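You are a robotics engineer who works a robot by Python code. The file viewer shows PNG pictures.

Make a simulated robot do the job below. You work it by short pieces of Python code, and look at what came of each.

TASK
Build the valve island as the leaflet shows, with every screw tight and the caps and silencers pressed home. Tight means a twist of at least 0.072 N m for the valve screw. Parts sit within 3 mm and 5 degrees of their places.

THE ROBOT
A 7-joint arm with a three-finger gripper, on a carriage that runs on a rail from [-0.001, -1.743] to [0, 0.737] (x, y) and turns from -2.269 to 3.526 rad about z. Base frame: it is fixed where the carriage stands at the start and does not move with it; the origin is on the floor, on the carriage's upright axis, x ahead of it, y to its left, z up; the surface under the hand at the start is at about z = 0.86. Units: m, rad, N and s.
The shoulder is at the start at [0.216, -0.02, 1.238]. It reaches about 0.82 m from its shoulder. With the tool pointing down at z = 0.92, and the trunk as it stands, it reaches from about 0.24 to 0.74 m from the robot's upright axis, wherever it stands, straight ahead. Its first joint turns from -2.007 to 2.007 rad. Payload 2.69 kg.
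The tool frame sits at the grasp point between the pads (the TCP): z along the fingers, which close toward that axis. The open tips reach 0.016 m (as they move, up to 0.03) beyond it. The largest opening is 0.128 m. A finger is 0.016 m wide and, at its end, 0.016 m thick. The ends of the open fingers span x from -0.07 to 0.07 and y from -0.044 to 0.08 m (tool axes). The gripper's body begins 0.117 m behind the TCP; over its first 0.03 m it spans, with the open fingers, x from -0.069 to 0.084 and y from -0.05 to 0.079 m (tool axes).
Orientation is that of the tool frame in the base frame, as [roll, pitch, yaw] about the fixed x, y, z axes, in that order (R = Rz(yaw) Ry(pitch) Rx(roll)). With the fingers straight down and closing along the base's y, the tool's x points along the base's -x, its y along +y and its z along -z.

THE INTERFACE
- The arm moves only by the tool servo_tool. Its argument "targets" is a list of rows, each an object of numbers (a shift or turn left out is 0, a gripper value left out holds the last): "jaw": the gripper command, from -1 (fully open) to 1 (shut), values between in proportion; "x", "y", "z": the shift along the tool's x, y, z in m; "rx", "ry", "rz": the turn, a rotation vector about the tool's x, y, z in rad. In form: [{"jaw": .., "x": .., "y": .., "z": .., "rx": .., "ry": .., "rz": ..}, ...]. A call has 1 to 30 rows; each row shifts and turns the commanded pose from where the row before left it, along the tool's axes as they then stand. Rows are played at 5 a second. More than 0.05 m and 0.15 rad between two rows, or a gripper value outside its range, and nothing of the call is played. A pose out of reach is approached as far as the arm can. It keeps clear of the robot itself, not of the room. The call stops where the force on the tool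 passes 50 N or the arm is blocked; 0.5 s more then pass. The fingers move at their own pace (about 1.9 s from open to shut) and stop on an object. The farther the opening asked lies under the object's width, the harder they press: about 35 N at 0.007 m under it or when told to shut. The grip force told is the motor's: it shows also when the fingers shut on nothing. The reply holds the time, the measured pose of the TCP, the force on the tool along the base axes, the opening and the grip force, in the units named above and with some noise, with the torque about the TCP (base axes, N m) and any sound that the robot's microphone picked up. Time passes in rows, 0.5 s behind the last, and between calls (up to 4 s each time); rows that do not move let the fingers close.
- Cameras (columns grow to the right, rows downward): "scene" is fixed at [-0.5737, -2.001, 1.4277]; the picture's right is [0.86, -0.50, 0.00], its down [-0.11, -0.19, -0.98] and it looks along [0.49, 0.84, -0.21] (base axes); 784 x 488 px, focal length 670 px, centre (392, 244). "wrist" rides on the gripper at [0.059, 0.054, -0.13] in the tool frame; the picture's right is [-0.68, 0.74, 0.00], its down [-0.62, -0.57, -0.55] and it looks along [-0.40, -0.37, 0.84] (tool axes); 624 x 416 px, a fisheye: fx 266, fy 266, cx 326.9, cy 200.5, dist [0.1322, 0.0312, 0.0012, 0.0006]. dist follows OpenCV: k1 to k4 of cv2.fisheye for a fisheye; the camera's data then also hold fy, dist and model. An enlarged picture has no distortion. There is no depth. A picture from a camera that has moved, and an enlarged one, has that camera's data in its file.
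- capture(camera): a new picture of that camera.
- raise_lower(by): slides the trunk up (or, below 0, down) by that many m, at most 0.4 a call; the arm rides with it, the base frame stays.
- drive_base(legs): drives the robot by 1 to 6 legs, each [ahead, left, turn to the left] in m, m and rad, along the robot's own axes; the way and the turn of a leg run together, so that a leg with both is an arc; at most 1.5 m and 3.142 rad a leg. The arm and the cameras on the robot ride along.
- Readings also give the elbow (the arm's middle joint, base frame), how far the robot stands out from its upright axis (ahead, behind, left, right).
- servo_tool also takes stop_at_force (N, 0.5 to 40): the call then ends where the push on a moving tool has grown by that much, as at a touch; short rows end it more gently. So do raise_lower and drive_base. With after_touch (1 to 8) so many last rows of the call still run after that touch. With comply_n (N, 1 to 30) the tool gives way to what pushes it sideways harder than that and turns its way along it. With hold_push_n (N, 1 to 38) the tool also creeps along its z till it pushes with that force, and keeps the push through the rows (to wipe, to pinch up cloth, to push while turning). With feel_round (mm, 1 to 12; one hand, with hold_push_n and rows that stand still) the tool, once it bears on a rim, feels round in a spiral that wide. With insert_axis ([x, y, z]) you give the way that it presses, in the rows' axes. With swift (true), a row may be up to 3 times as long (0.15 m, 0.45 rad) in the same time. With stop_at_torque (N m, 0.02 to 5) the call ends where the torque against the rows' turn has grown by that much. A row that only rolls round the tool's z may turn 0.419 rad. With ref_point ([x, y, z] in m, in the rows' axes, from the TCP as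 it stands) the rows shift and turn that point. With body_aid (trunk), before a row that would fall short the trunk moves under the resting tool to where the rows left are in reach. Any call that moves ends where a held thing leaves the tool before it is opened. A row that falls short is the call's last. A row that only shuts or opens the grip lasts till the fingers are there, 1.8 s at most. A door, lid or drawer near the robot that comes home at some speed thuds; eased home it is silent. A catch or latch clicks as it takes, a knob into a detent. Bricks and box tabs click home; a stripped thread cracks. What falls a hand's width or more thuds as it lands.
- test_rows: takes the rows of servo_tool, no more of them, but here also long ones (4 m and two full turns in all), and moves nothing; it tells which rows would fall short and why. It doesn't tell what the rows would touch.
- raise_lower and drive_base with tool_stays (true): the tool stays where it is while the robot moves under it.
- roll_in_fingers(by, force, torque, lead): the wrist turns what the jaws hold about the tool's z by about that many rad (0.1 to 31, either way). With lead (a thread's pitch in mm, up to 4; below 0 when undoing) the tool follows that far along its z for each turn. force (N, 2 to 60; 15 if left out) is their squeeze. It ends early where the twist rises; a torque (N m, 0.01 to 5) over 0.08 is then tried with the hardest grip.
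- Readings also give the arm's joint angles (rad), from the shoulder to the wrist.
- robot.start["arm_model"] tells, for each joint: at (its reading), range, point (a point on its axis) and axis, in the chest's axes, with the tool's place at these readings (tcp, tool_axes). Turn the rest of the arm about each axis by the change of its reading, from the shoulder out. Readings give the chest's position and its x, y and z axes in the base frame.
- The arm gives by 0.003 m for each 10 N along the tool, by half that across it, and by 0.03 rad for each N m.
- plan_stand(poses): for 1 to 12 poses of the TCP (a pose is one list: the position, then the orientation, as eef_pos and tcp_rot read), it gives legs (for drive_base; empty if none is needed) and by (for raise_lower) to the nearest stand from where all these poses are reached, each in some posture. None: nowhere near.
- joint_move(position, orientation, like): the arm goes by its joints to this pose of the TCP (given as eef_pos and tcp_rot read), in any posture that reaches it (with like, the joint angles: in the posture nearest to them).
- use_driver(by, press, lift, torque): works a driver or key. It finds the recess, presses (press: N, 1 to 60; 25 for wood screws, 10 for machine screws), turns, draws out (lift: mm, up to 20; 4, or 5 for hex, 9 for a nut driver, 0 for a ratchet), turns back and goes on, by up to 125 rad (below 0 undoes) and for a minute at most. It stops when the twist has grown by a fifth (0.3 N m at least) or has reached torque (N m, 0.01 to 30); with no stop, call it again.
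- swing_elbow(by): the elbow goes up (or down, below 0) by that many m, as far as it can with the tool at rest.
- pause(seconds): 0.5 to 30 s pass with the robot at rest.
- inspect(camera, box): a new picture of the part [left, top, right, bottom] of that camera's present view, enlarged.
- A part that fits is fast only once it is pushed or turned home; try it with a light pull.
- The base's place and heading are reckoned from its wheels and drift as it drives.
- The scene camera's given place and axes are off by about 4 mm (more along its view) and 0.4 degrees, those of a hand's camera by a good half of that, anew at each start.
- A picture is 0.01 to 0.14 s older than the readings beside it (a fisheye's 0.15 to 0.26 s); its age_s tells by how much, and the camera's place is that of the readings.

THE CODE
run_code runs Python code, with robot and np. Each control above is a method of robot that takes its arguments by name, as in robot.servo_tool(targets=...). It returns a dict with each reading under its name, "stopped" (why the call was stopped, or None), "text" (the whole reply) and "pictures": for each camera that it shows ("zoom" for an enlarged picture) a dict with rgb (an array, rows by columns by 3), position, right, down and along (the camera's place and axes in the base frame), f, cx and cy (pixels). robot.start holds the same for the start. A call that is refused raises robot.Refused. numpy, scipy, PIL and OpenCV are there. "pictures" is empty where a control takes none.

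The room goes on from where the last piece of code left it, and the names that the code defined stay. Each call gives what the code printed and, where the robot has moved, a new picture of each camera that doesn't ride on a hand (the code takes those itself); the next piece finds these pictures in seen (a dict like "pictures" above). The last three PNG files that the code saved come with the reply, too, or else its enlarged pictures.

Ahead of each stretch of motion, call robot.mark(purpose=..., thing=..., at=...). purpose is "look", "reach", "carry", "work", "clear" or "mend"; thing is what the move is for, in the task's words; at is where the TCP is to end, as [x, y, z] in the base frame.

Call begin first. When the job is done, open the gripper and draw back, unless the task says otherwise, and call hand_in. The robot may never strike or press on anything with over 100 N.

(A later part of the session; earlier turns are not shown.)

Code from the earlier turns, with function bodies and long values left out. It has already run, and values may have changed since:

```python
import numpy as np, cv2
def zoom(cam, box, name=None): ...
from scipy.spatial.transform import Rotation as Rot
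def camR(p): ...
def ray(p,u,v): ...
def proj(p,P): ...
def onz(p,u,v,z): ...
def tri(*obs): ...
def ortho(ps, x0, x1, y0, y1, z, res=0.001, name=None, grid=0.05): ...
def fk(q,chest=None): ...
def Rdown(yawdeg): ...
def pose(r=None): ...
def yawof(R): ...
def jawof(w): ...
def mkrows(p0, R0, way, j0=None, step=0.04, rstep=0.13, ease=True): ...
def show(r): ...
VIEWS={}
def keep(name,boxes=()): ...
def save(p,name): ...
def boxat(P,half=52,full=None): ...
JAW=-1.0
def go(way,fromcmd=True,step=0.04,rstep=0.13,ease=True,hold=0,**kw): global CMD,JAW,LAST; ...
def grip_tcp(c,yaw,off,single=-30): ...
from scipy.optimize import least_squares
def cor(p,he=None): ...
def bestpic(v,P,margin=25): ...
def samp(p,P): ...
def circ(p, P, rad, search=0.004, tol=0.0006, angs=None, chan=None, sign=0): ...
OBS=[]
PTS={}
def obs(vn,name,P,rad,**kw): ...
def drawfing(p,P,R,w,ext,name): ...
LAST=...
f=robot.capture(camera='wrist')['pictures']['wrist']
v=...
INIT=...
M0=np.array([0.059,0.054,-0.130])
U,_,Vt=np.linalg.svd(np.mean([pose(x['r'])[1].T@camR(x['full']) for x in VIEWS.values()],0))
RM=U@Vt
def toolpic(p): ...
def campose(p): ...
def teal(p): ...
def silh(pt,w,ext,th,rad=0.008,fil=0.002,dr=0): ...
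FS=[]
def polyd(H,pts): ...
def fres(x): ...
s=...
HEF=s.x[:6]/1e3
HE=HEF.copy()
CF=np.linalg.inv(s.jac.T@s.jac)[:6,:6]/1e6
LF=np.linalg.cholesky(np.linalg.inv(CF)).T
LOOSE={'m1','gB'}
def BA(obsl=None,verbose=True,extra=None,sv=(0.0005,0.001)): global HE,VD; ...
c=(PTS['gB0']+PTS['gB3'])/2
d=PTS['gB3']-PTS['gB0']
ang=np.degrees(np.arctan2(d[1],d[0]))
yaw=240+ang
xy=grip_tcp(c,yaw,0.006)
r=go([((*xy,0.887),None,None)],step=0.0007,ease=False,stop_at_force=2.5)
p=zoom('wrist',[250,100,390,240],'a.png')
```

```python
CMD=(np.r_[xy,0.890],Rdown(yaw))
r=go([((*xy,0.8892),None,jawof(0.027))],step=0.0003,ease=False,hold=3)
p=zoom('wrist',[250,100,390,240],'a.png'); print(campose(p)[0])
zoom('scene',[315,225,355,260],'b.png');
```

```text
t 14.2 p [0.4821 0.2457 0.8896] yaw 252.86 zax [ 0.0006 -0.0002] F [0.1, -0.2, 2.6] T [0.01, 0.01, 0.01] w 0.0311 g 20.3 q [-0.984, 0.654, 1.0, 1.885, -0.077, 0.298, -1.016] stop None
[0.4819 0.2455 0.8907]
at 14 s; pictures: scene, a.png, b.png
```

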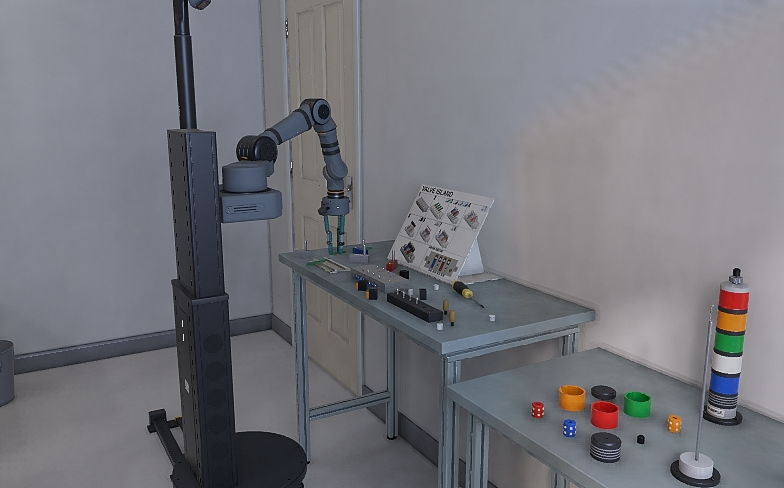

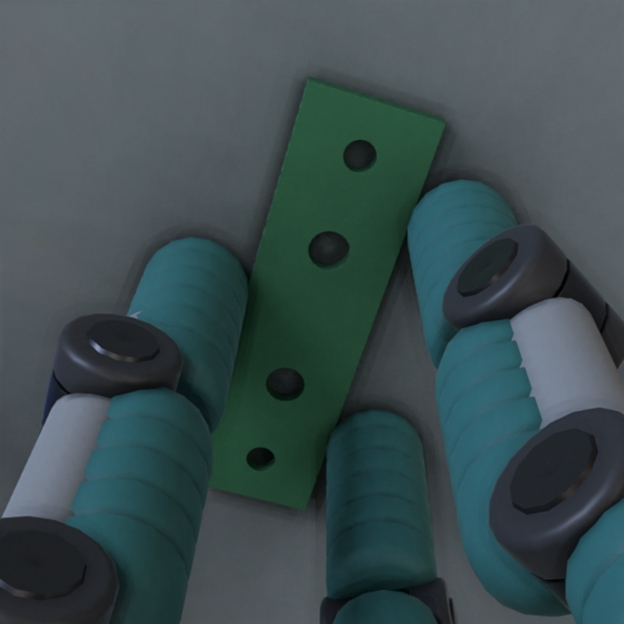

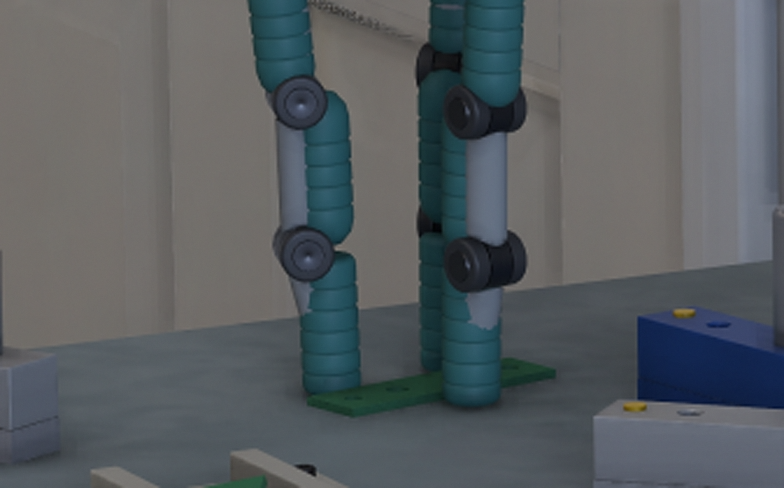

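```python
SY=[-0.1498,-0.1857,-0.2218,-0.2578]; SX=0.4146
xy2=grip_tcp((SX,SY[3]),240,0.006)
robot.mark(purpose='carry',thing='gasket',at=[*xy2,0.921])
r=go([((*xy,0.91),None,None),((0.465,0.21,0.985),None,None),((xy2[0],xy2[1]+0.06,0.985),Rdown(240),None),((*xy2,0.942),None,None)],hold=2)
v=keep('p4',[[255,95,395,235]]); save(v['full'],'a.png'); save(v['z'][0],'b.png'); print(campose(v['full'])[0])
zoom('scene',[355,245,410,290],'c.png');
```

```text
t 18.4 p [ 0.4142 -0.2519  0.9416] yaw 240.08 zax [ 0.0005 -0.0003] F [-0.4, 0.6, 0.5] T [0.03, 0.01, -0.02] w 0.0311 g 20.4 q [-0.079, 1.005, 0.796, 2.056, -0.089, 0.333, -2.056] stop None
[ 0.415  -0.2544  0.9413]
at 18 s; pictures: scene, a.png, b.png, c.png
```

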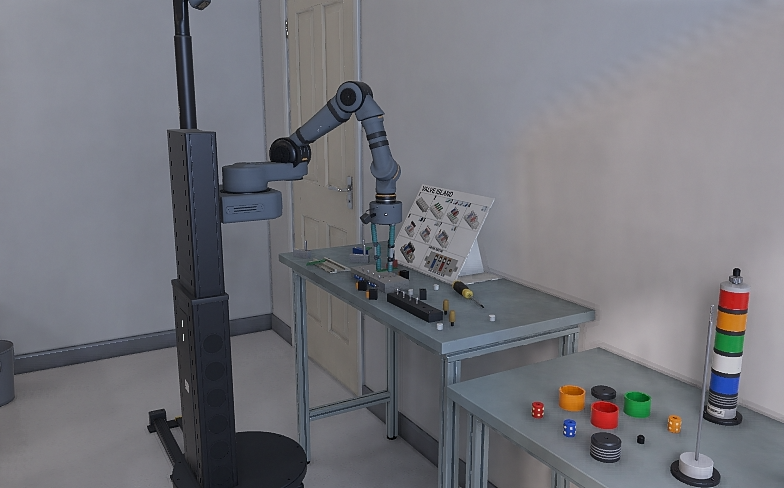

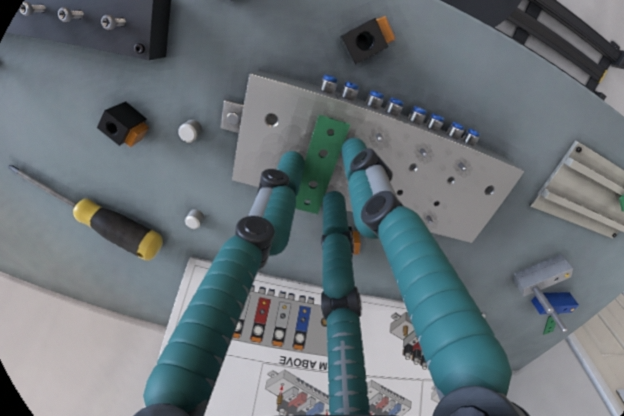

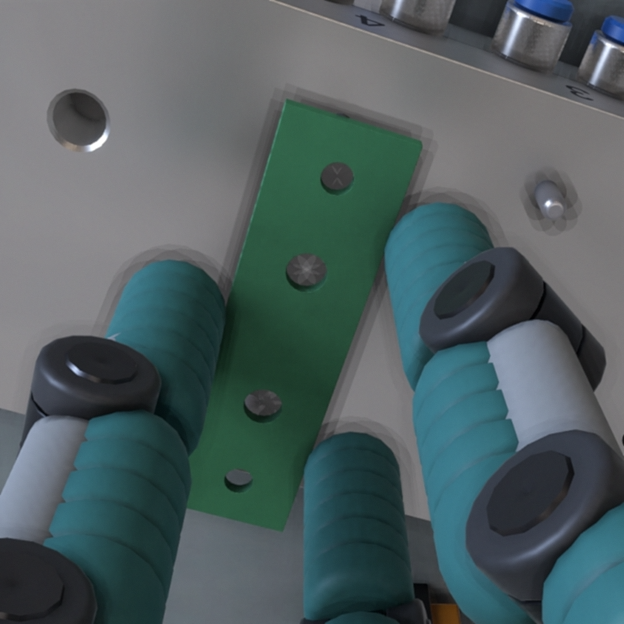

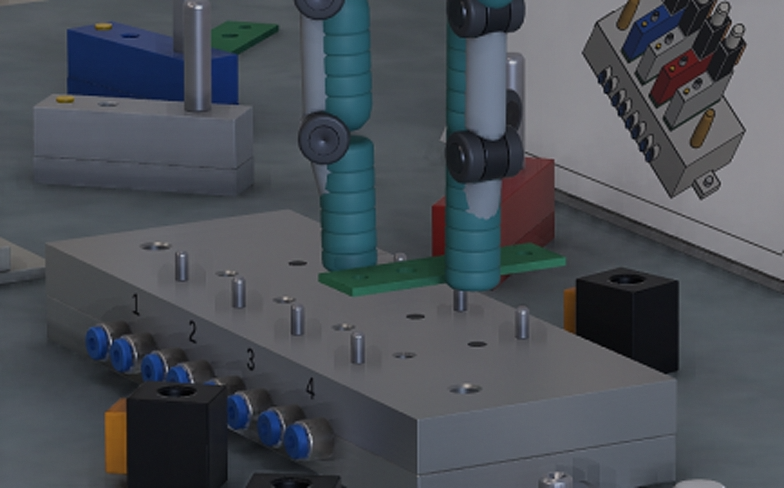

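```python
v=keep('p4',[[255,95,395,235],[215,60,320,190],[370,105,475,210],[430,140,535,245],[10,0,175,75],[85,85,215,240],[0,150,170,270],[325,5,410,75]])
ortho([cor(p) for p in [v['full']]+v['z'][:4]],0.35,0.48,-0.35,-0.06,0.890,0.00025,'a.png',grid=0.02)
ortho([cor(p) for p in [VIEWS['m1']['full']]+VIEWS['m1']['z'][:2]],0.35,0.48,-0.35,-0.06,0.890,0.00025,'b.png',grid=0.02)
save(v['z'][4],'c.png')
```

```text
at 18 s; pictures: a.png, b.png, c.png
```

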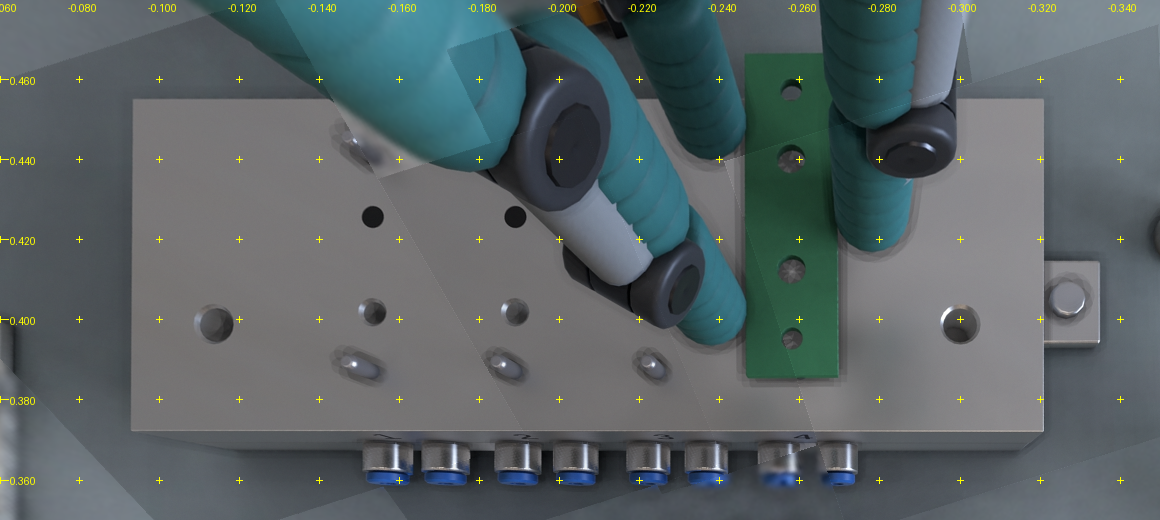

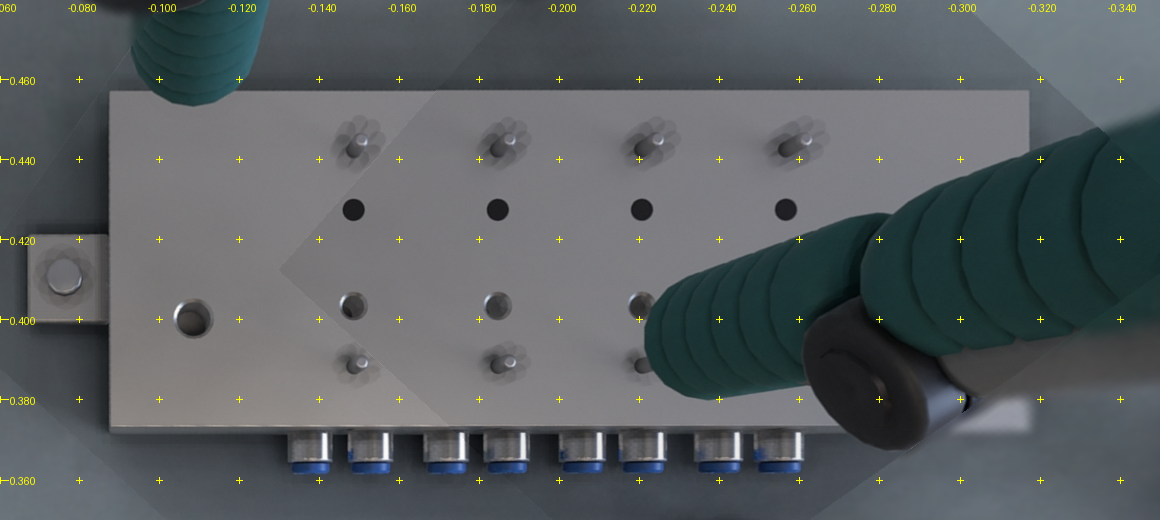

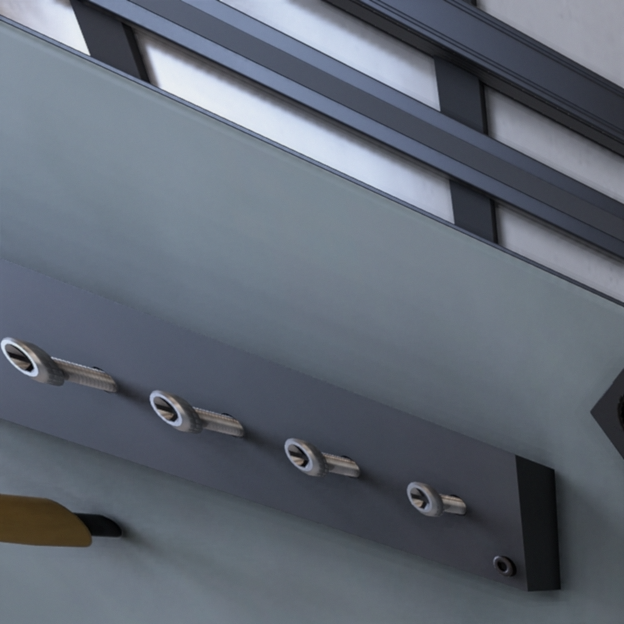

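```python
SLY=[0.054,0.018,-0.018,-0.054]
MF={}
for i,y in enumerate(SLY):
    MF['port%d'%i]=((0.012,y,0),0.00275); MF['scr%d'%i]=((-0.012,y,0),0.0036)
MF['silL']=((-0.015,0.094,0),0.005); MF['silR']=((-0.015,-0.094,0),0.005)
def Rz(a): return Rot.from_euler('z',a).as_matrix()
def place(T,Q): return np.array(T[:3])+np.array(Q,float)@Rz(T[3]).T
def fitpose(O,T0,zprior=None,verbose=True,yawprior=None):
    # O: list of (name, corrected picture, uv, local point); level body: x,y,z,yaw
    def f(T):
        res=[]
        for n,p,uv,Q in O:
            P=place(T,Q); res+=list((proj(p,P)-uv)/p['f']*np.linalg.norm(P-p['position'])/0.0001)
        if zprior: res.append((T[2]-zprior[0])/zprior[1])
        if yawprior: res.append((T[3]-yawprior[0])/yawprior[1])
        return np.array(res)
    s=least_squares(f,np.array(T0,float),loss='soft_l1',x_scale=0.001)
    if verbose: print('  fit',s.x[:3],'yaw %.2f'%np.degrees(s.x[3]),'res mm',{o[0]:round(float(np.linalg.norm(s.fun[2*i:2*i+2]))/10,2) for i,o in enumerate(O)})
    return s.x
def feats(v,T,F,names=None,search=0.002,emax=0.08,verbose=False,**kw):
    O=[]
    for n in (names or F):
        Q,rad=F[n][:2]; P=place(T,Q); p=bestpic(v,P,margin=18)
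        if p is None: continue
        c=cor(p)
        C,r,e=circ(c,P,rad,search=search,**kw)
        ok=abs(r-rad)<0.00035 and e<emax
        if verbose: print('   ',n,C,'r %.2f e %.3f'%(r*1e3,e),ok)
        if ok: O.append((n,c,proj(c,C),Q))
    return O
TM=np.array([0.4138,-0.207,0.888,0])
O=feats(v,TM,MF,['port0','port1','scr0','scr1','silL','silR'],verbose=True); TM=fitpose(O,TM)
O=feats(v,TM,MF,['port0','port1','scr0','scr1','silL','silR'],search=0,verbose=True); TM=fitpose(O,TM)
GF={'h0':((-0.027,0,0),0.0023),'h1':((-0.012,0,0),0.003),'h2':((0.012,0,0),0.003),'h3':((0.027,0,0),0.0023)}
Pc,Rc=campose(v['full'])
TG=np.r_[Pc+Rc@np.array([0.006*np.cos(-np.pi/6),0.006*np.sin(-np.pi/6),0.028]),0]
O=feats(v,TG,GF,verbose=True,chan=(-0.5,1,-0.5)); TG=fitpose(O,TG)
print('in tool',Rc.T@(TG[:3]-Pc),'need',place(TM,(0,SLY[3],0))-TG[:3],np.degrees(TM[3]-TG[3]))
```

```text
port0 [ 0.4268 -0.1517  0.888 ] r 2.76 e 0.001 True
    port1 [ 0.4268 -0.1877  0.888 ] r 2.77 e 0.001 True
    scr0 [ 0.4028 -0.1515  0.888 ] r 3.55 e 0.031 True
    scr1 [ 0.4028 -0.1877  0.888 ] r 3.57 e 0.030 True
    silL [ 0.3998 -0.1115  0.888 ] r 5.02 e 0.033 True
    silR [ 0.3997 -0.3002  0.888 ] r 5.08 e 0.029 True
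  fit [ 0.4145 -0.2061  0.8887] yaw -0.03 res mm {'port0': 0.06, 'port1': 0.02, 'scr0': 0.07, 'scr1': 0.07, 'silL': 0.04, 'silR': 0.04}
    port0 [ 0.4265 -0.1522  0.8887] r 2.75 e 0.002 True
    port1 [ 0.4265 -0.1881  0.8887] r 2.76 e 0.002 True
    scr0 [ 0.4025 -0.152   0.8887] r 3.53 e 0.032 True
    scr1 [ 0.4025 -0.188   0.8887] r 3.56 e 0.029 True
    silL [ 0.3996 -0.1121  0.8887] r 5.00 e 0.036 True
    silR [ 0.3995 -0.3001  0.8887] r 5.06 e 0.029 True
  fit [ 0.4145 -0.2061  0.8887] yaw -0.03 res mm {'port0': 0.06, 'port1': 0.02, 'scr0': 0.07, 'scr1': 0.07, 'silL': 0.04, 'silR': 0.04}
    h0 [ 0.3881 -0.2606  0.9133] r 2.34 e 0.029 True
    h1 [ 0.4032 -0.2604  0.9133] r 3.05 e 0.030 True
    h2 [ 0.4273 -0.2603  0.9133] r 3.07 e 0.030 True
    h3 [ 0.4423 -0.2603  0.9133] r 2.36 e 0.034 True
  fit [ 0.415  -0.2605  0.9138] yaw 0.27 res mm {'h0': 0.04, 'h1': 0.03, 'h2': 0.06, 'h3': 0.06}
in tool [ 0.0051 -0.003   0.0275] need [-0.0005  0.0004 -0.0251] -0.30425020424684335
at 18 s; pictures: none, as the robot has not moved
```

```python
def rel(dp,dyaw=0,pivot_tool=(0,0,0),jaw=None):
    # target for go(): shift of a tool point by dp (base) with a turn dyaw (rad) about the upright through it
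    p,R=CMD; piv=p+R@np.array(pivot_tool,float); Q=Rz(dyaw)
    return (piv+np.array(dp,float)+Q@(p-piv),Q@R,jaw)
def mpose(name,names=None,T0=None,boxes=None,verbose=True,search=0.003):
    global TM
    v=keep(name,boxes or [[255,95,395,235],[205,55,320,190],[370,100,490,220],[430,130,560,260],[120,40,250,170]])
    T=TM if T0 is None else T0
    O=feats(v,T,MF,names,search=search,emax=0.05); T=fitpose(O,T,verbose=False)
    O=feats(v,T,MF,names,search=0,emax=0.05); O=[o for o in O if np.linalg.norm(onz(o[1],*o[2],T[2])-place(T,o[3]))<0.0005]
    TM=fitpose(O,T,verbose=verbose); return v
def gpose(v,T0=None):
    Pc,Rc=campose(v['full'])
    T=np.r_[Pc+Rc@np.array([0.0052,-0.003,0.028]),np.radians(yawof(Rc)-240)] if T0 is None else T0
    O=feats(v,T,GF,chan=(-0.5,1,-0.5),search=0.003); T=fitpose(O,T,zprior=(T[2],0.001)); loc=Rc.T@(T[:3]-Pc); print('  in tool',loc); return T,loc
loc=Rc.T@(TG[:3]-Pc); need=place(TM,(0,SLY[3],0))-TG[:3]
r=go([rel((need[0],need[1],need[2]+0.002+0.0105),TM[3]-TG[3],loc)],step=0.01,hold=2)
v=mpose('p4b',['port0','port1','scr0','scr1','silL','silR']); TG,loc=gpose(v); need=place(TM,(0,SLY[3],0))-TG[:3]; print('need',need,np.degrees(TM[3]-TG[3]))
save(v['z'][0],'a.png'); zoom('scene',[365,258,405,288],'b.png');
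```

```text
t 19.3 p [ 0.4139 -0.2523  0.9302] yaw 239.62 zax [-0.001  -0.0006] F [-0.2, 0.2, 0.3] T [0.02, 0.0, 0.0] w 0.0311 g 20.5 q [-0.08, 1.007, 0.836, 2.046, -0.08, 0.3, -2.039] stop None
  fit [ 0.4147 -0.2039  0.8907] yaw 0.12 res mm {'port0': 0.03, 'port1': 0.03, 'scr0': 0.02, 'scr1': 0.07, 'silL': 0.04, 'silR': 0.03}
  fit [ 0.4147 -0.2584  0.9028] yaw -0.21 res mm {'h0': 0.02, 'h1': 0.01, 'h2': 0.03, 'h3': 0.02}
  in tool [ 0.0052 -0.003   0.0274]
need [ 0.0001  0.0005 -0.0122] 0.3338664629352603
at 19 s; pictures: scene, a.png, b.png
```

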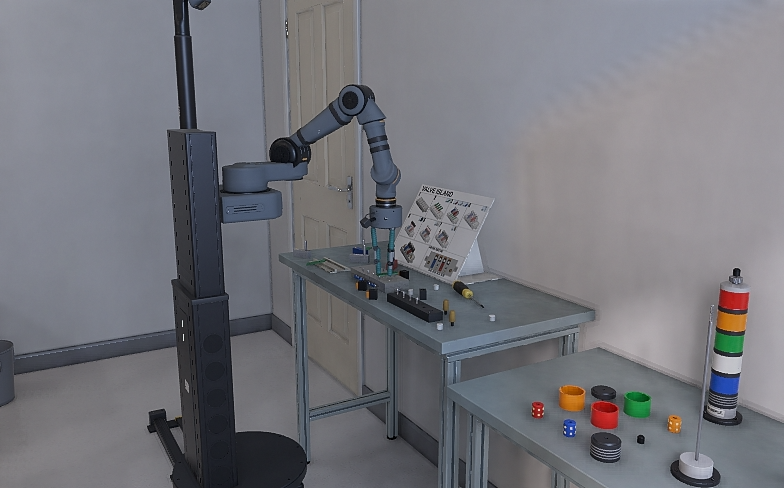

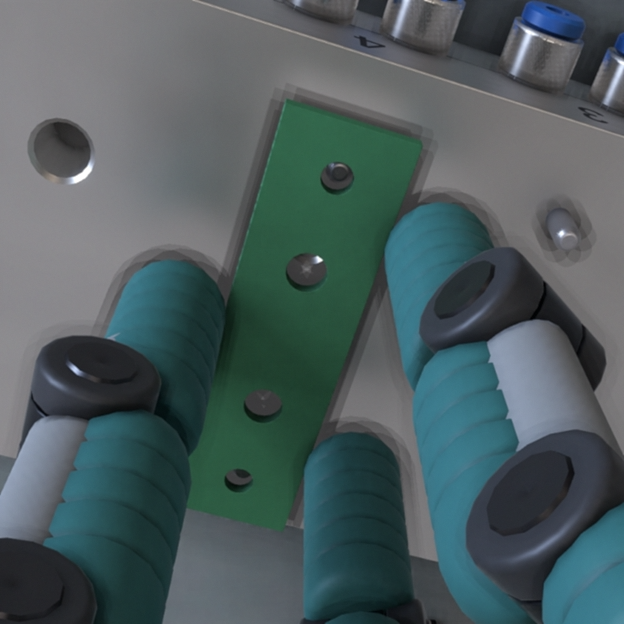

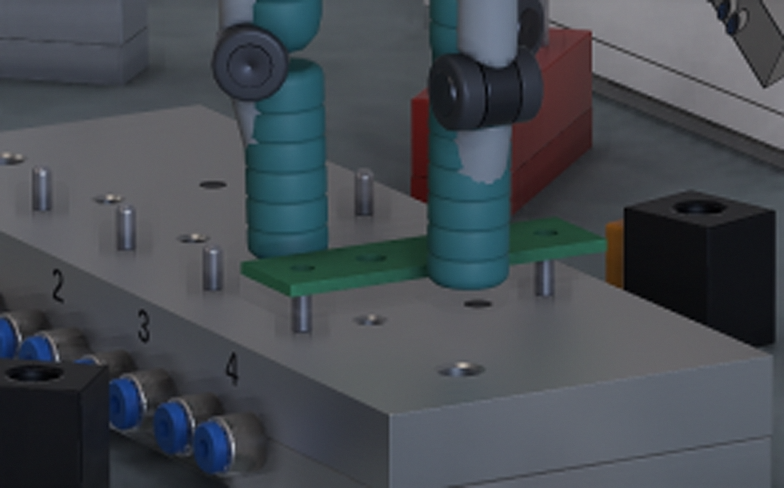

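```python
t1=rel((need[0],need[1],-0.0005),TM[3]-TG[3],loc); t2=(t1[0]+[0,0,-0.009],None,None)
r=go([t1,t2],step=0.0012,ease=False,stop_at_force=3,hold=1)
v=mpose('p4c',['port0','port1','scr0','scr1','silL','silR']); TG,loc=gpose(v); need=place(TM,(0,SLY[3],0))-TG[:3]; print('need',need,np.degrees(TM[3]-TG[3]))
save(v['z'][0],'a.png'); zoom('scene',[365,258,405,288],'b.png');
```

```text
t 21.9 p [ 0.4147 -0.2517  0.9195] yaw 240.02 zax [-0.0009  0.0017] F [-0.7, -0.2, 0.1] T [0.0, 0.01, -0.04] w 0.0311 g 20.4 q [-0.082, 1.007, 0.869, 2.039, -0.073, 0.272, -2.039] stop stopped in row 10: the force on the tool changed by as much as was asked; the commanded pose now lies on the row's line, as far along as the tool got
  fit [ 0.4154 -0.2037  0.8907] yaw -0.08 res mm {'port0': 0.09, 'scr0': 0.02, 'scr1': 0.08, 'silR': 0.02}
  fit [ 0.4177 -0.257   0.8889] yaw -0.50 res mm {'h0': 0.79, 'h1': 0.71, 'h2': 0.02}
  in tool [ 0.0034 -0.0048  0.0317]
need [-0.0024 -0.0007  0.0018] 0.4145922823079551
at 22 s; pictures: scene, a.png, b.png
```

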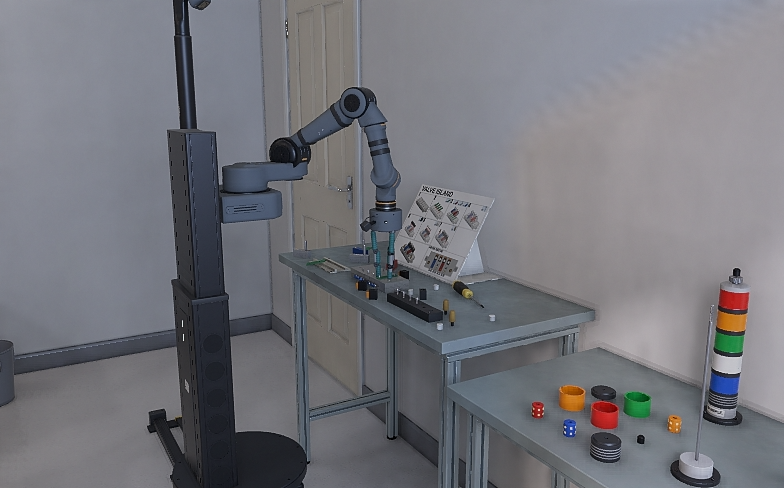

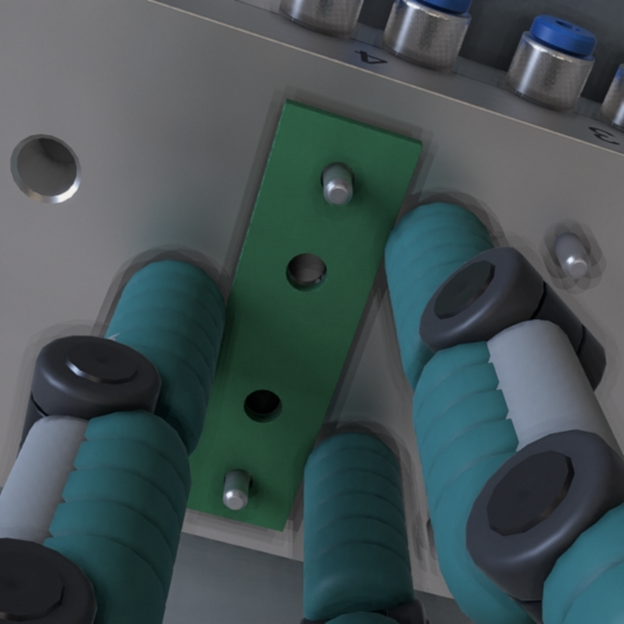

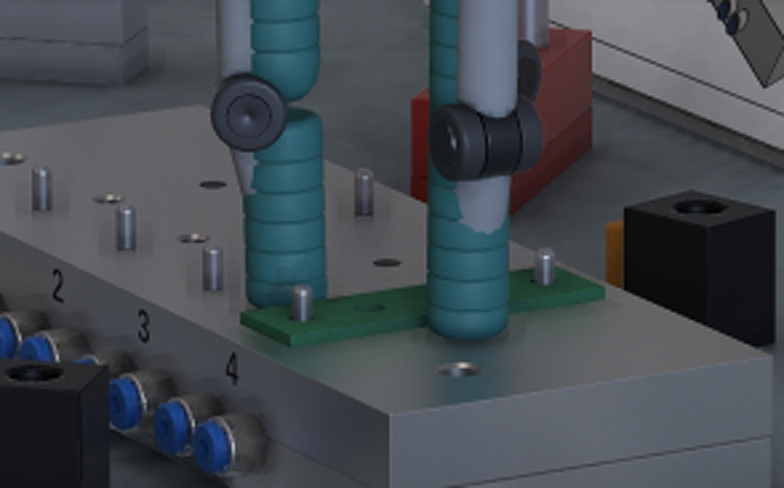

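```python
def jaw(w,hold=2):
    global LAST,JAW
    r=robot.servo_tool(targets=[{'jaw':jawof(w)}]+[{} for i in range(hold)]); LAST=r; JAW=jawof(w); show(r); return r
def go2(pre,way,hold=2,step=0.04,**kw):
    # pre: list of plain rows played first (e.g. opening), then the path
    global LAST,JAW,CMD
    p0,R0=CMD
    for row in pre:
        if 'jaw' in row: JAW=row['jaw']
        p0=p0+R0@np.array([row.get(k,0) for k in 'xyz'])
    rows=pre+mkrows(p0,R0,way,JAW,step)+[{} for i in range(hold)]
    while len(rows)>30:
        r=robot.servo_tool(targets=rows[:len(rows)//2],**kw); rows=rows[len(rows)//2:]
        if r['stopped']: LAST=r; CMD=pose(r); show(r); return r
    r=robot.servo_tool(targets=rows,**kw); LAST=r
    for p,R,j in way:
        if j is not None: JAW=j
        if R is not None: R0=R
    CMD=(np.array(way[-1][0],float),R0) if not r['stopped'] else pose(r)
    show(r); return r
robot.mark(purpose='clear',thing='gasket',at=[*CMD[0][:2],0.96])
CMD=(CMD[0],Rdown(240)@np.eye(3)) if False else CMD
c=np.array([0.6055,0.2392]); yaw=280.9; xy=grip_tcp(c,yaw,0.006)
p0=CMD[0].copy()
r=go2([{'jaw':jawof(0.037)},{'z':-0.0005},{'z':-0.004}],[(p0+[0,0,0.035],None,None)],hold=0)
robot.mark(purpose='reach',thing='gasket',at=[*xy,0.89])
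r=go2([],[((0.44,-0.15,0.985),None,None),((0.57,0.22,0.985),Rdown(yaw),jawof(0.044)),((*xy,0.96),None,None),((*xy,0.912),None,None)])
v=keep('gC',[[255,75,395,215]]); save(v['full'],'a.png'); save(v['z'][0],'b.png')
TG=np.r_[c,0.862,np.radians(yaw-240)]
O=feats(v,TG,GF,chan=(-0.5,1,-0.5),search=0.005,verbose=True); TG=fitpose(O,TG); print(campose(v['full'])[0])
zoom('scene',[355,258,405,290],'c.png');
```

```text
t 23.6 p [ 0.4142 -0.2516  0.9537] yaw 240.02 zax [-0.0019 -0.0001] F [0.7, -1.1, -0.7] T [0.02, -0.02, 0.0] w 0.0369 g 0.2 q [-0.068, 0.991, 0.756, 2.07, -0.096, 0.367, -2.061] stop None
t 27.5 p [0.6009 0.2431 0.9102] yaw 280.76 zax [-0.0014 -0.0013] F [0.6, -0.1, -0.1] T [-0.03, 0.0, 0.02] w 0.0437 g 0.0 q [-0.654, 0.314, 1.11, 1.379, -0.197, 0.761, -1.616] stop None
    h0 [0.584  0.2205 0.862 ] r 2.33 e 0.021 True
    h1 [0.5954 0.2303 0.862 ] r 3.02 e 0.028 True
    h2 [0.6136 0.2461 0.862 ] r 3.02 e 0.029 True
    h3 [0.625 0.256 0.862] r 2.32 e 0.032 True
  fit [0.6044 0.238  0.8627] yaw 40.89 res mm {'h0': 0.01, 'h1': 0.02, 'h2': 0.01, 'h3': 0.01}
[0.6011 0.243  0.9111]
at 28 s; pictures: scene, a.png, b.png, c.png
```

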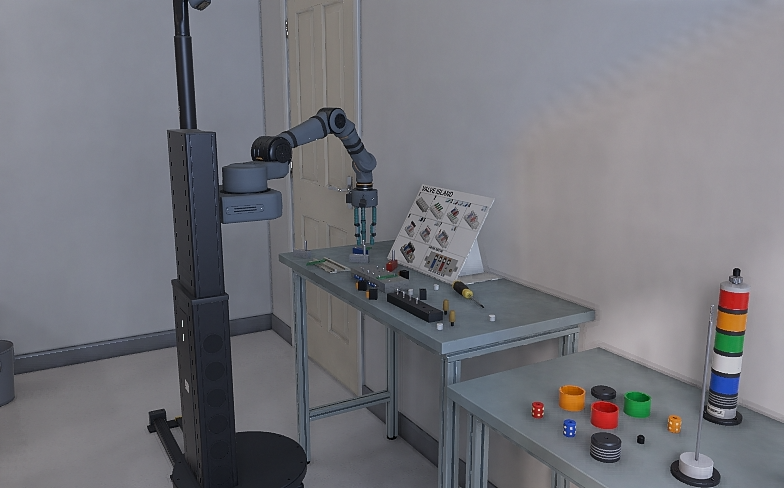

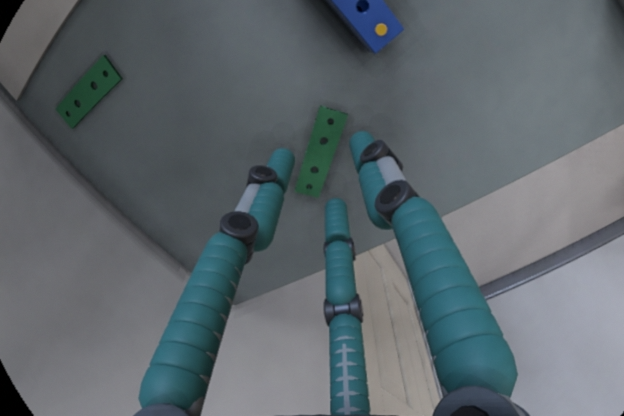

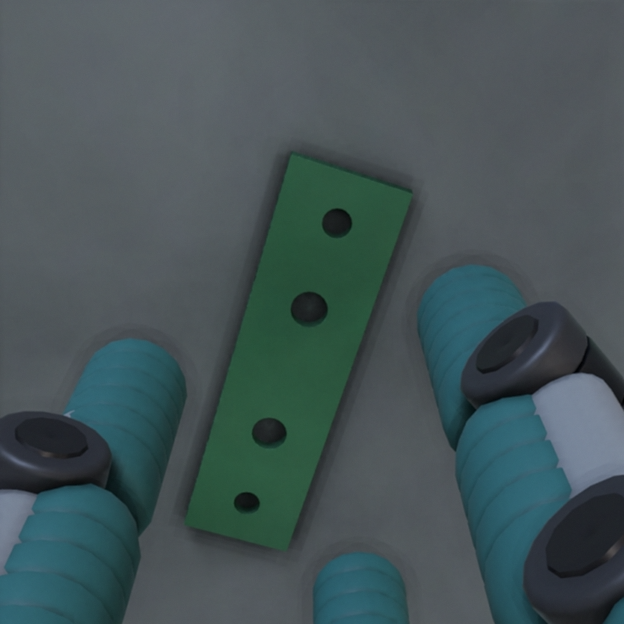

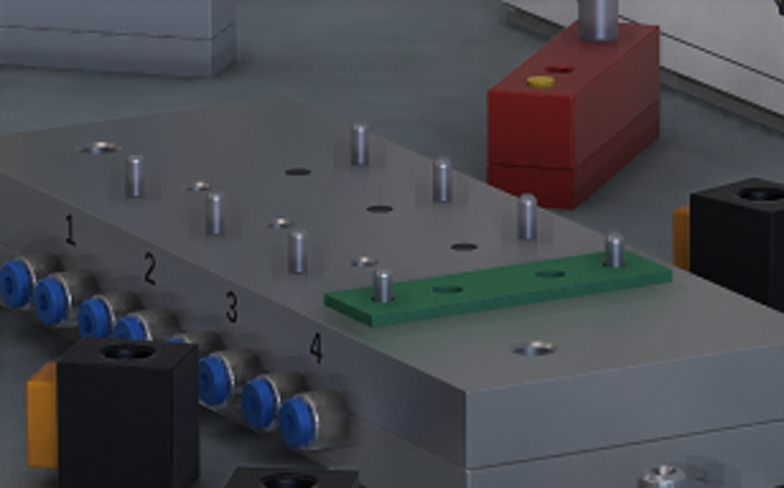

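```python
def go(way,step=0.04,rstep=0.13,ease=True,hold=0,pre=(),post=(),**kw):
    global LAST,JAW,CMD
    p0,R0=CMD; pre=list(pre)
    for row in pre:
        if 'jaw' in row: JAW=row['jaw']
    pp=p0+R0@sum([np.array([row.get(k,0.) for k in 'xyz']) for row in pre],np.zeros(3))
    rows=pre+(mkrows(pp,R0,way,JAW,step,rstep,ease) if way else [])+list(post)+[{} for i in range(hold)]
    poses=[(p0,R0)];jw=[]
    for row in rows:
        p,R=poses[-1]; poses.append((p+R@np.array([row.get(k,0.) for k in 'xyz']),R@Rot.from_rotvec([row.get(k,0.) for k in ('rx','ry','rz')]).as_matrix()))
    nch=int(np.ceil(len(rows)/30)); k=int(np.ceil(len(rows)/nch))
    for i in range(0,len(rows),k):
        r=robot.servo_tool(targets=rows[i:i+k],**kw); LAST=r
        if r['stopped']: break
    for row in rows:
        if 'jaw' in row: JAW=row['jaw']
    if not r['stopped']: CMD=poses[-1]
    else:
        P=pose(r)[0]; best=None
        for (a,Ra),(b,Rb) in zip(poses[:-1],poses[1:]):
            d=b-a; t=np.clip((P-a)@d/max(d@d,1e-12),0,1); e=np.linalg.norm(a+t*d-P)
            if best is None or e<best[0]: best=(e,a+t*d,Rb)
        CMD=best[1:]
    show(r); return r
def resync():
    global CMD
    CMD=pose()
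GLOC=np.array([0.0052,-0.003,0.0275])
def gasket_grasp(v,TG,lift=0.0):
    Pc,Rc=campose(v['full']); need=TG[:3]-(Pc+Rc@GLOC); dy=(np.degrees(TG[3])+240-yawof(Rc)+180)%360-180
    print('need',need,dy)
    t=rel(need+[0,0,0.0025],np.radians(dy),GLOC,jawof(0.041))
    robot.mark(purpose='reach',thing='gasket',at=list(t[0]-[0,0,0.0025]))
    go([t],step=0.015)
    r=go([(t[0]-[0,0,0.007],None,None)],step=0.0008,ease=False,stop_at_force=2.5)
    r=go([(CMD[0]-[0,0,0.0008],None,jawof(0.027))],step=0.0004,ease=False,hold=3)
    return r
CMD=(pose()[0],Rdown(yaw))
r=gasket_grasp(v,TG)
zoom('wrist',[255,95,395,235],'a.png');
```

```text
need [-0.0006 -0.0005 -0.0209] -0.07358771809953168
t 28.6 p [0.5997 0.2435 0.8921] yaw 280.76 zax [-0.0014 -0.0013] F [0.7, 0.3, -0.3] T [0.04, 0.0, -0.02] w 0.0406 g 0.1 q [-0.653, 0.311, 1.159, 1.36, -0.187, 0.724, -1.606] stop None
t 30.5 p [0.6012 0.2425 0.8908] yaw 280.76 zax [-0.0014 -0.0013] F [-0.4, 1.0, -0.1] T [0.0, -0.02, 0.01] w 0.0406 g 0.0 q [-0.651, 0.309, 1.166, 1.356, -0.187, 0.721, -1.604] stop stopped in row 7: the force on the tool changed by as much as was asked; the commanded pose now lies on the row's line, as far along as the tool got
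t 32.1 p [0.6013 0.2424 0.8905] yaw 280.76 zax [ 0.0008 -0.0009] F [-0.2, -0.9, 2.7] T [0.01, 0.02, 0.0] w 0.0311 g 20.3 q [-0.653, 0.311, 1.166, 1.358, -0.187, 0.716, -1.6] stop None
at 32 s; pictures: scene, a.png
```

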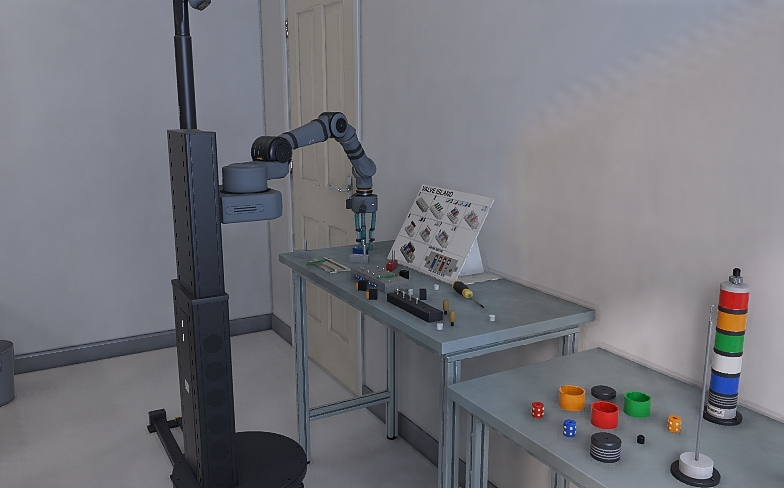

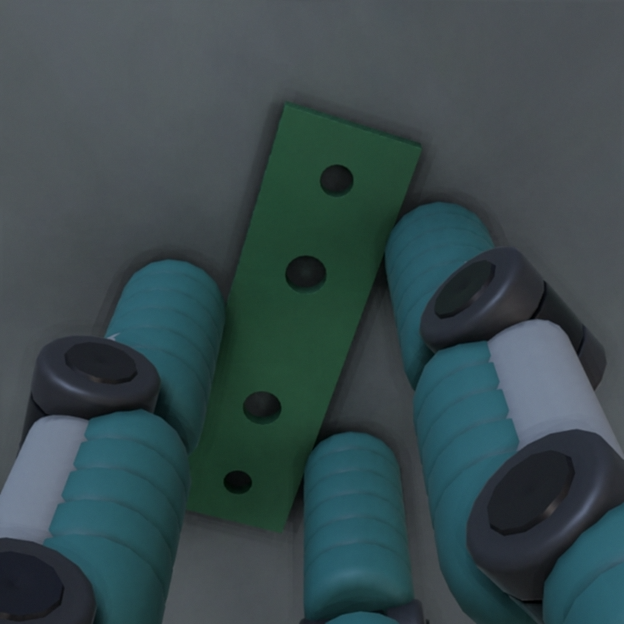

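```python
def gasket_measure(i,names):
    v=mpose('pg%d'%i,names,T0=np.r_[np.array([0.4146,-0.2037,0.890])+0.0,0],search=0.004); TG,loc=gpose(v); need=place(TM,(0,SLY[i],0))-TG[:3]; print('need',need,np.degrees(TM[3]-TG[3]))
    save(v['z'][0],'a.png'); return v,TG,loc,need
xy2=np.array([0.4145,-0.2157]); p0=CMD[0]
robot.mark(purpose='carry',thing='gasket',at=[*xy2,0.922])
r=go([(p0+[0,0,0.06],None,None),((0.58,0.21,0.985),None,None),((xy2[0]+0.01,xy2[1]+0.06,0.985),Rdown(240),None),((*xy2,0.955),None,None),((*xy2,0.932),None,None)],hold=2)
v,TG,loc,need=gasket_measure(2,['port0','scr0','scr1','silL','silR']); save(v['full'],'b.png')
```

```text
t 36.2 p [ 0.4152 -0.2152  0.9322] yaw 240.08 zax [-0.0001 -0.0034] F [-0.6, 0.1, 0.1] T [0.03, -0.03, -0.02] w 0.0311 g 19.4 q [-0.108, 0.967, 0.791, 2.171, -0.059, 0.204, -1.951] stop None
  fit [ 0.4148 -0.2051  0.8901] yaw -0.05 res mm {'port0': 0.03, 'scr0': 0.03, 'silR': 0.0}
  fit [ 0.4165 -0.2221  0.9045] yaw 0.17 res mm {'h0': 0.04, 'h1': 0.02, 'h2': 0.03, 'h3': 0.02}
  in tool [ 0.005  -0.0032  0.0274]
need [-0.0017 -0.001  -0.0143] -0.21539041260008163
at 36 s; pictures: scene, a.png, b.png
```

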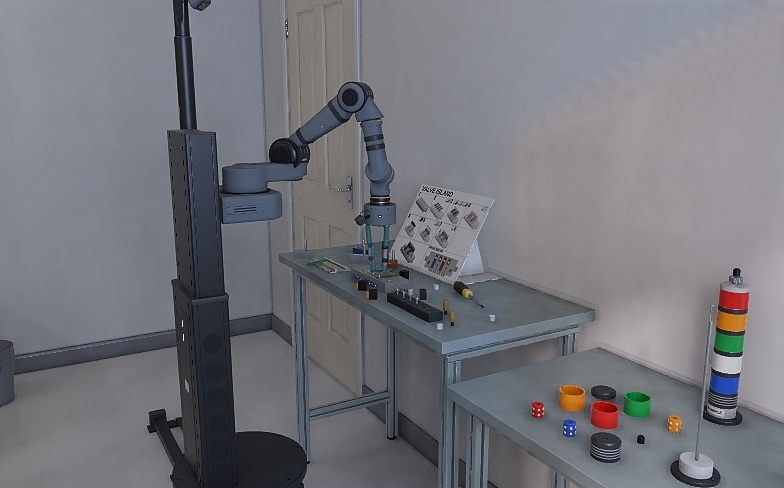

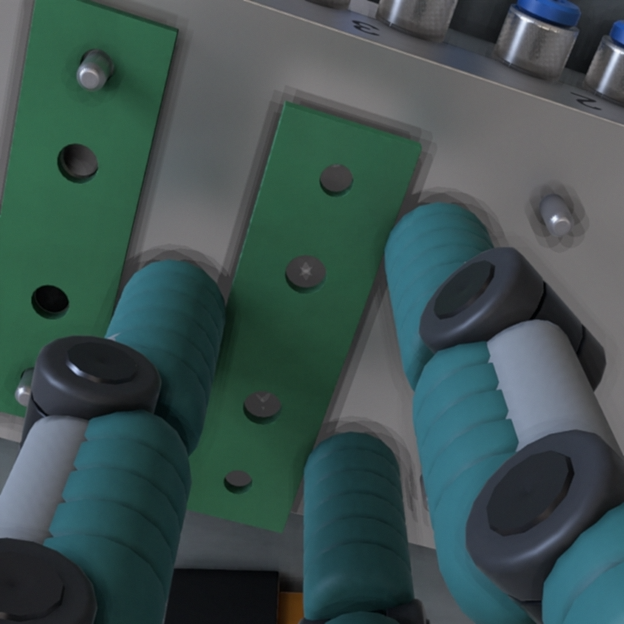

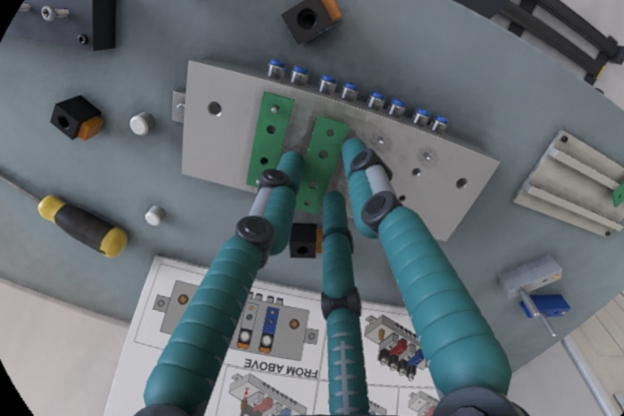

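```python
r=go([rel((need[0],need[1],need[2]+0.0118),TM[3]-TG[3],loc)],step=0.002,ease=False,hold=2)
v,TG,loc,need=gasket_measure(2,['port0','scr0','silL','silR'])
```

```text
t 37.1 p [ 0.4114 -0.2162  0.9286] yaw 239.97 zax [ 0.0012 -0.003 ] F [0.7, 0.5, -0.2] T [-0.01, -0.03, -0.01] w 0.0311 g 18.8 q [-0.105, 0.972, 0.799, 2.175, -0.056, 0.192, -1.957] stop None
  fit [ 0.414  -0.2054  0.8894] yaw 0.02 res mm {'port0': 0.05, 'scr0': 0.05, 'silR': 0.01}
  fit [ 0.4128 -0.224   0.9007] yaw 0.17 res mm {'h0': 0.02, 'h1': 0.0, 'h2': 0.02, 'h3': 0.01}
  in tool [ 0.005  -0.0033  0.0275]
need [ 0.0012  0.0006 -0.0113] -0.14416749953392582
at 37 s; pictures: scene, a.png
```

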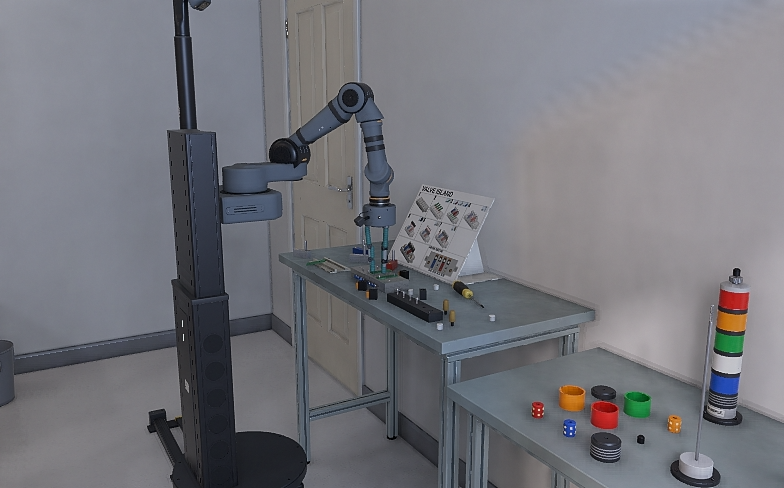

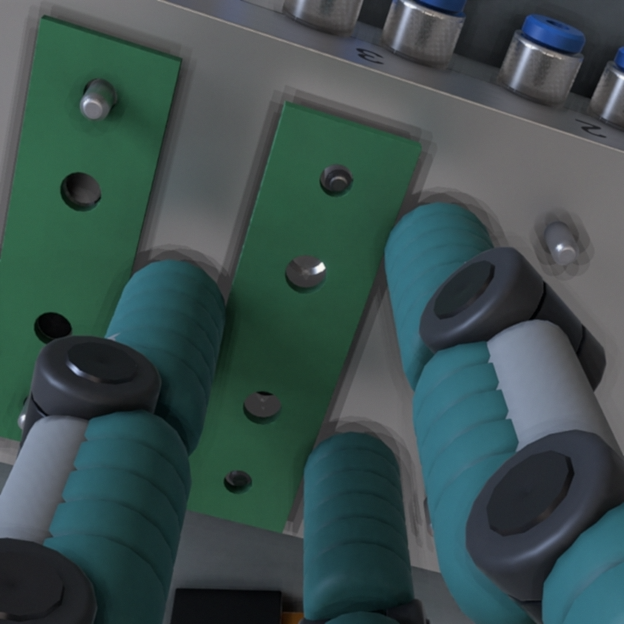

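```python
print(CMD[0])
for k in range(3):
    r=robot.pause(seconds=0.5); LAST=r; show(r)
    v,TG,loc,need=gasket_measure(2,['port0','scr0','silL','silR'])
```

```text
[ 0.4128 -0.2167  0.9295]
t 37.6 p [ 0.4116 -0.2161  0.9286] yaw 239.97 zax [ 0.0014 -0.0008] F [-0.7, 0.2, -0.3] T [0.0, -0.01, -0.02] w 0.0311 g 19.3 q [-0.105, 0.972, 0.798, 2.175, -0.056, 0.194, -1.957] stop None
  fit [ 0.4141 -0.2054  0.8894] yaw -0.00 res mm {'port0': 0.05, 'scr0': 0.03, 'silL': 0.04, 'silR': 0.02}
  fit [ 0.4129 -0.2239  0.9008] yaw 0.21 res mm {'h0': 0.02, 'h1': 0.01, 'h2': 0.02, 'h3': 0.01}
  in tool [ 0.005  -0.0033  0.0275]
need [ 0.0012  0.0004 -0.0114] -0.21043869409698127
t 38.1 p [ 0.4116 -0.2161  0.9286] yaw 239.97 zax [ 0.0014 -0.0008] F [-0.2, -0.3, 0.5] T [-0.02, -0.03, 0.02] w 0.0311 g 19.2 q [-0.105, 0.972, 0.798, 2.175, -0.056, 0.194, -1.957] stop None
  fit [ 0.4141 -0.2055  0.8894] yaw -0.01 res mm {'port0': 0.04, 'scr0': 0.05, 'silL': 0.05, 'silR': 0.02}
  fit [ 0.413  -0.2239  0.9008] yaw 0.18 res mm {'h0': 0.02, 'h1': 0.01, 'h2': 0.01, 'h3': 0.01}
  in tool [ 0.005  -0.0033  0.0275]
need [ 0.0012  0.0004 -0.0114] -0.19105885826432317
t 38.6 p [ 0.4116 -0.2161  0.9286] yaw 239.97 zax [ 0.0014 -0.0008] F [0.1, 0.1, 0.4] T [0.02, -0.01, 0.01] w 0.0311 g 18.8 q [-0.105, 0.972, 0.798, 2.175, -0.056, 0.194, -1.957] stop None
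  fit [ 0.4141 -0.2055  0.8894] yaw 0.00 res mm {'port0': 0.04, 'scr0': 0.04, 'silL': 0.02, 'silR': 0.01}
  fit [ 0.4129 -0.2239  0.9008] yaw 0.19 res mm {'h0': 0.02, 'h1': 0.01, 'h2': 0.04, 'h3': 0.02}
  in tool [ 0.005  -0.0033  0.0274]
need [ 0.0012  0.0004 -0.0114] -0.1918096839951586
at 39 s; pictures: scene, a.png
```

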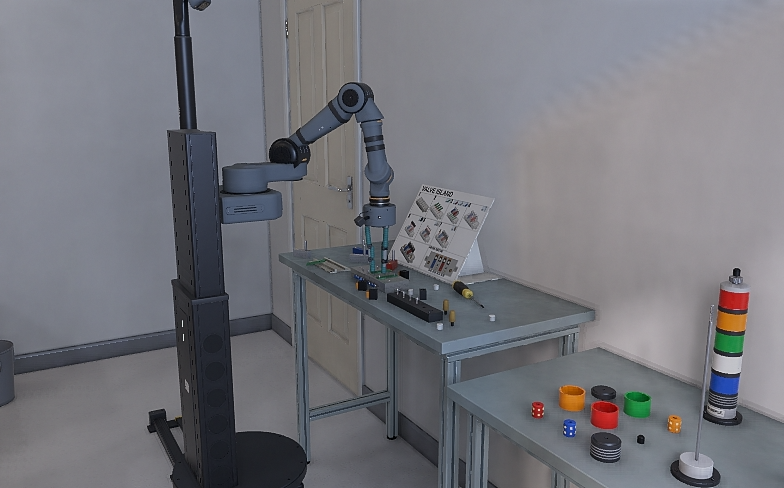

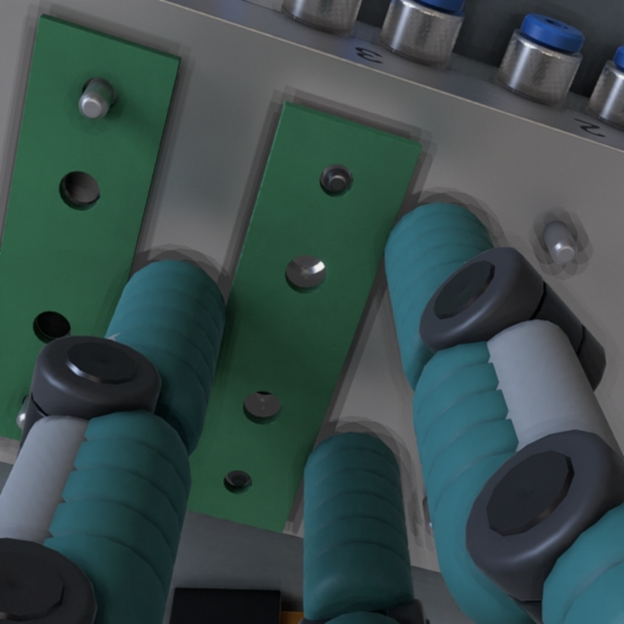

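```python
t1=rel((need[0]*0.65,need[1]*0.65,-0.0005),TM[3]-TG[3],loc); t2=(t1[0]+[0,0,need[2]+0.0045],None,None)
r=go([t1,t2],step=0.0012,ease=False,stop_at_force=3,hold=1)
zoom('wrist',[255,95,395,235],'a.png'); zoom('scene',[365,258,405,288],'b.png');
```

```text
t 40.4 p [ 0.4136 -0.2156  0.9217] yaw 239.62 zax [-0.0006 -0.0043] F [0.4, 0.3, 0.4] T [0.02, 0.03, 0.02] w 0.0311 g 19.2 q [-0.108, 0.972, 0.822, 2.164, -0.052, 0.176, -1.941] stop None
at 40 s; pictures: scene, a.png, b.png
```

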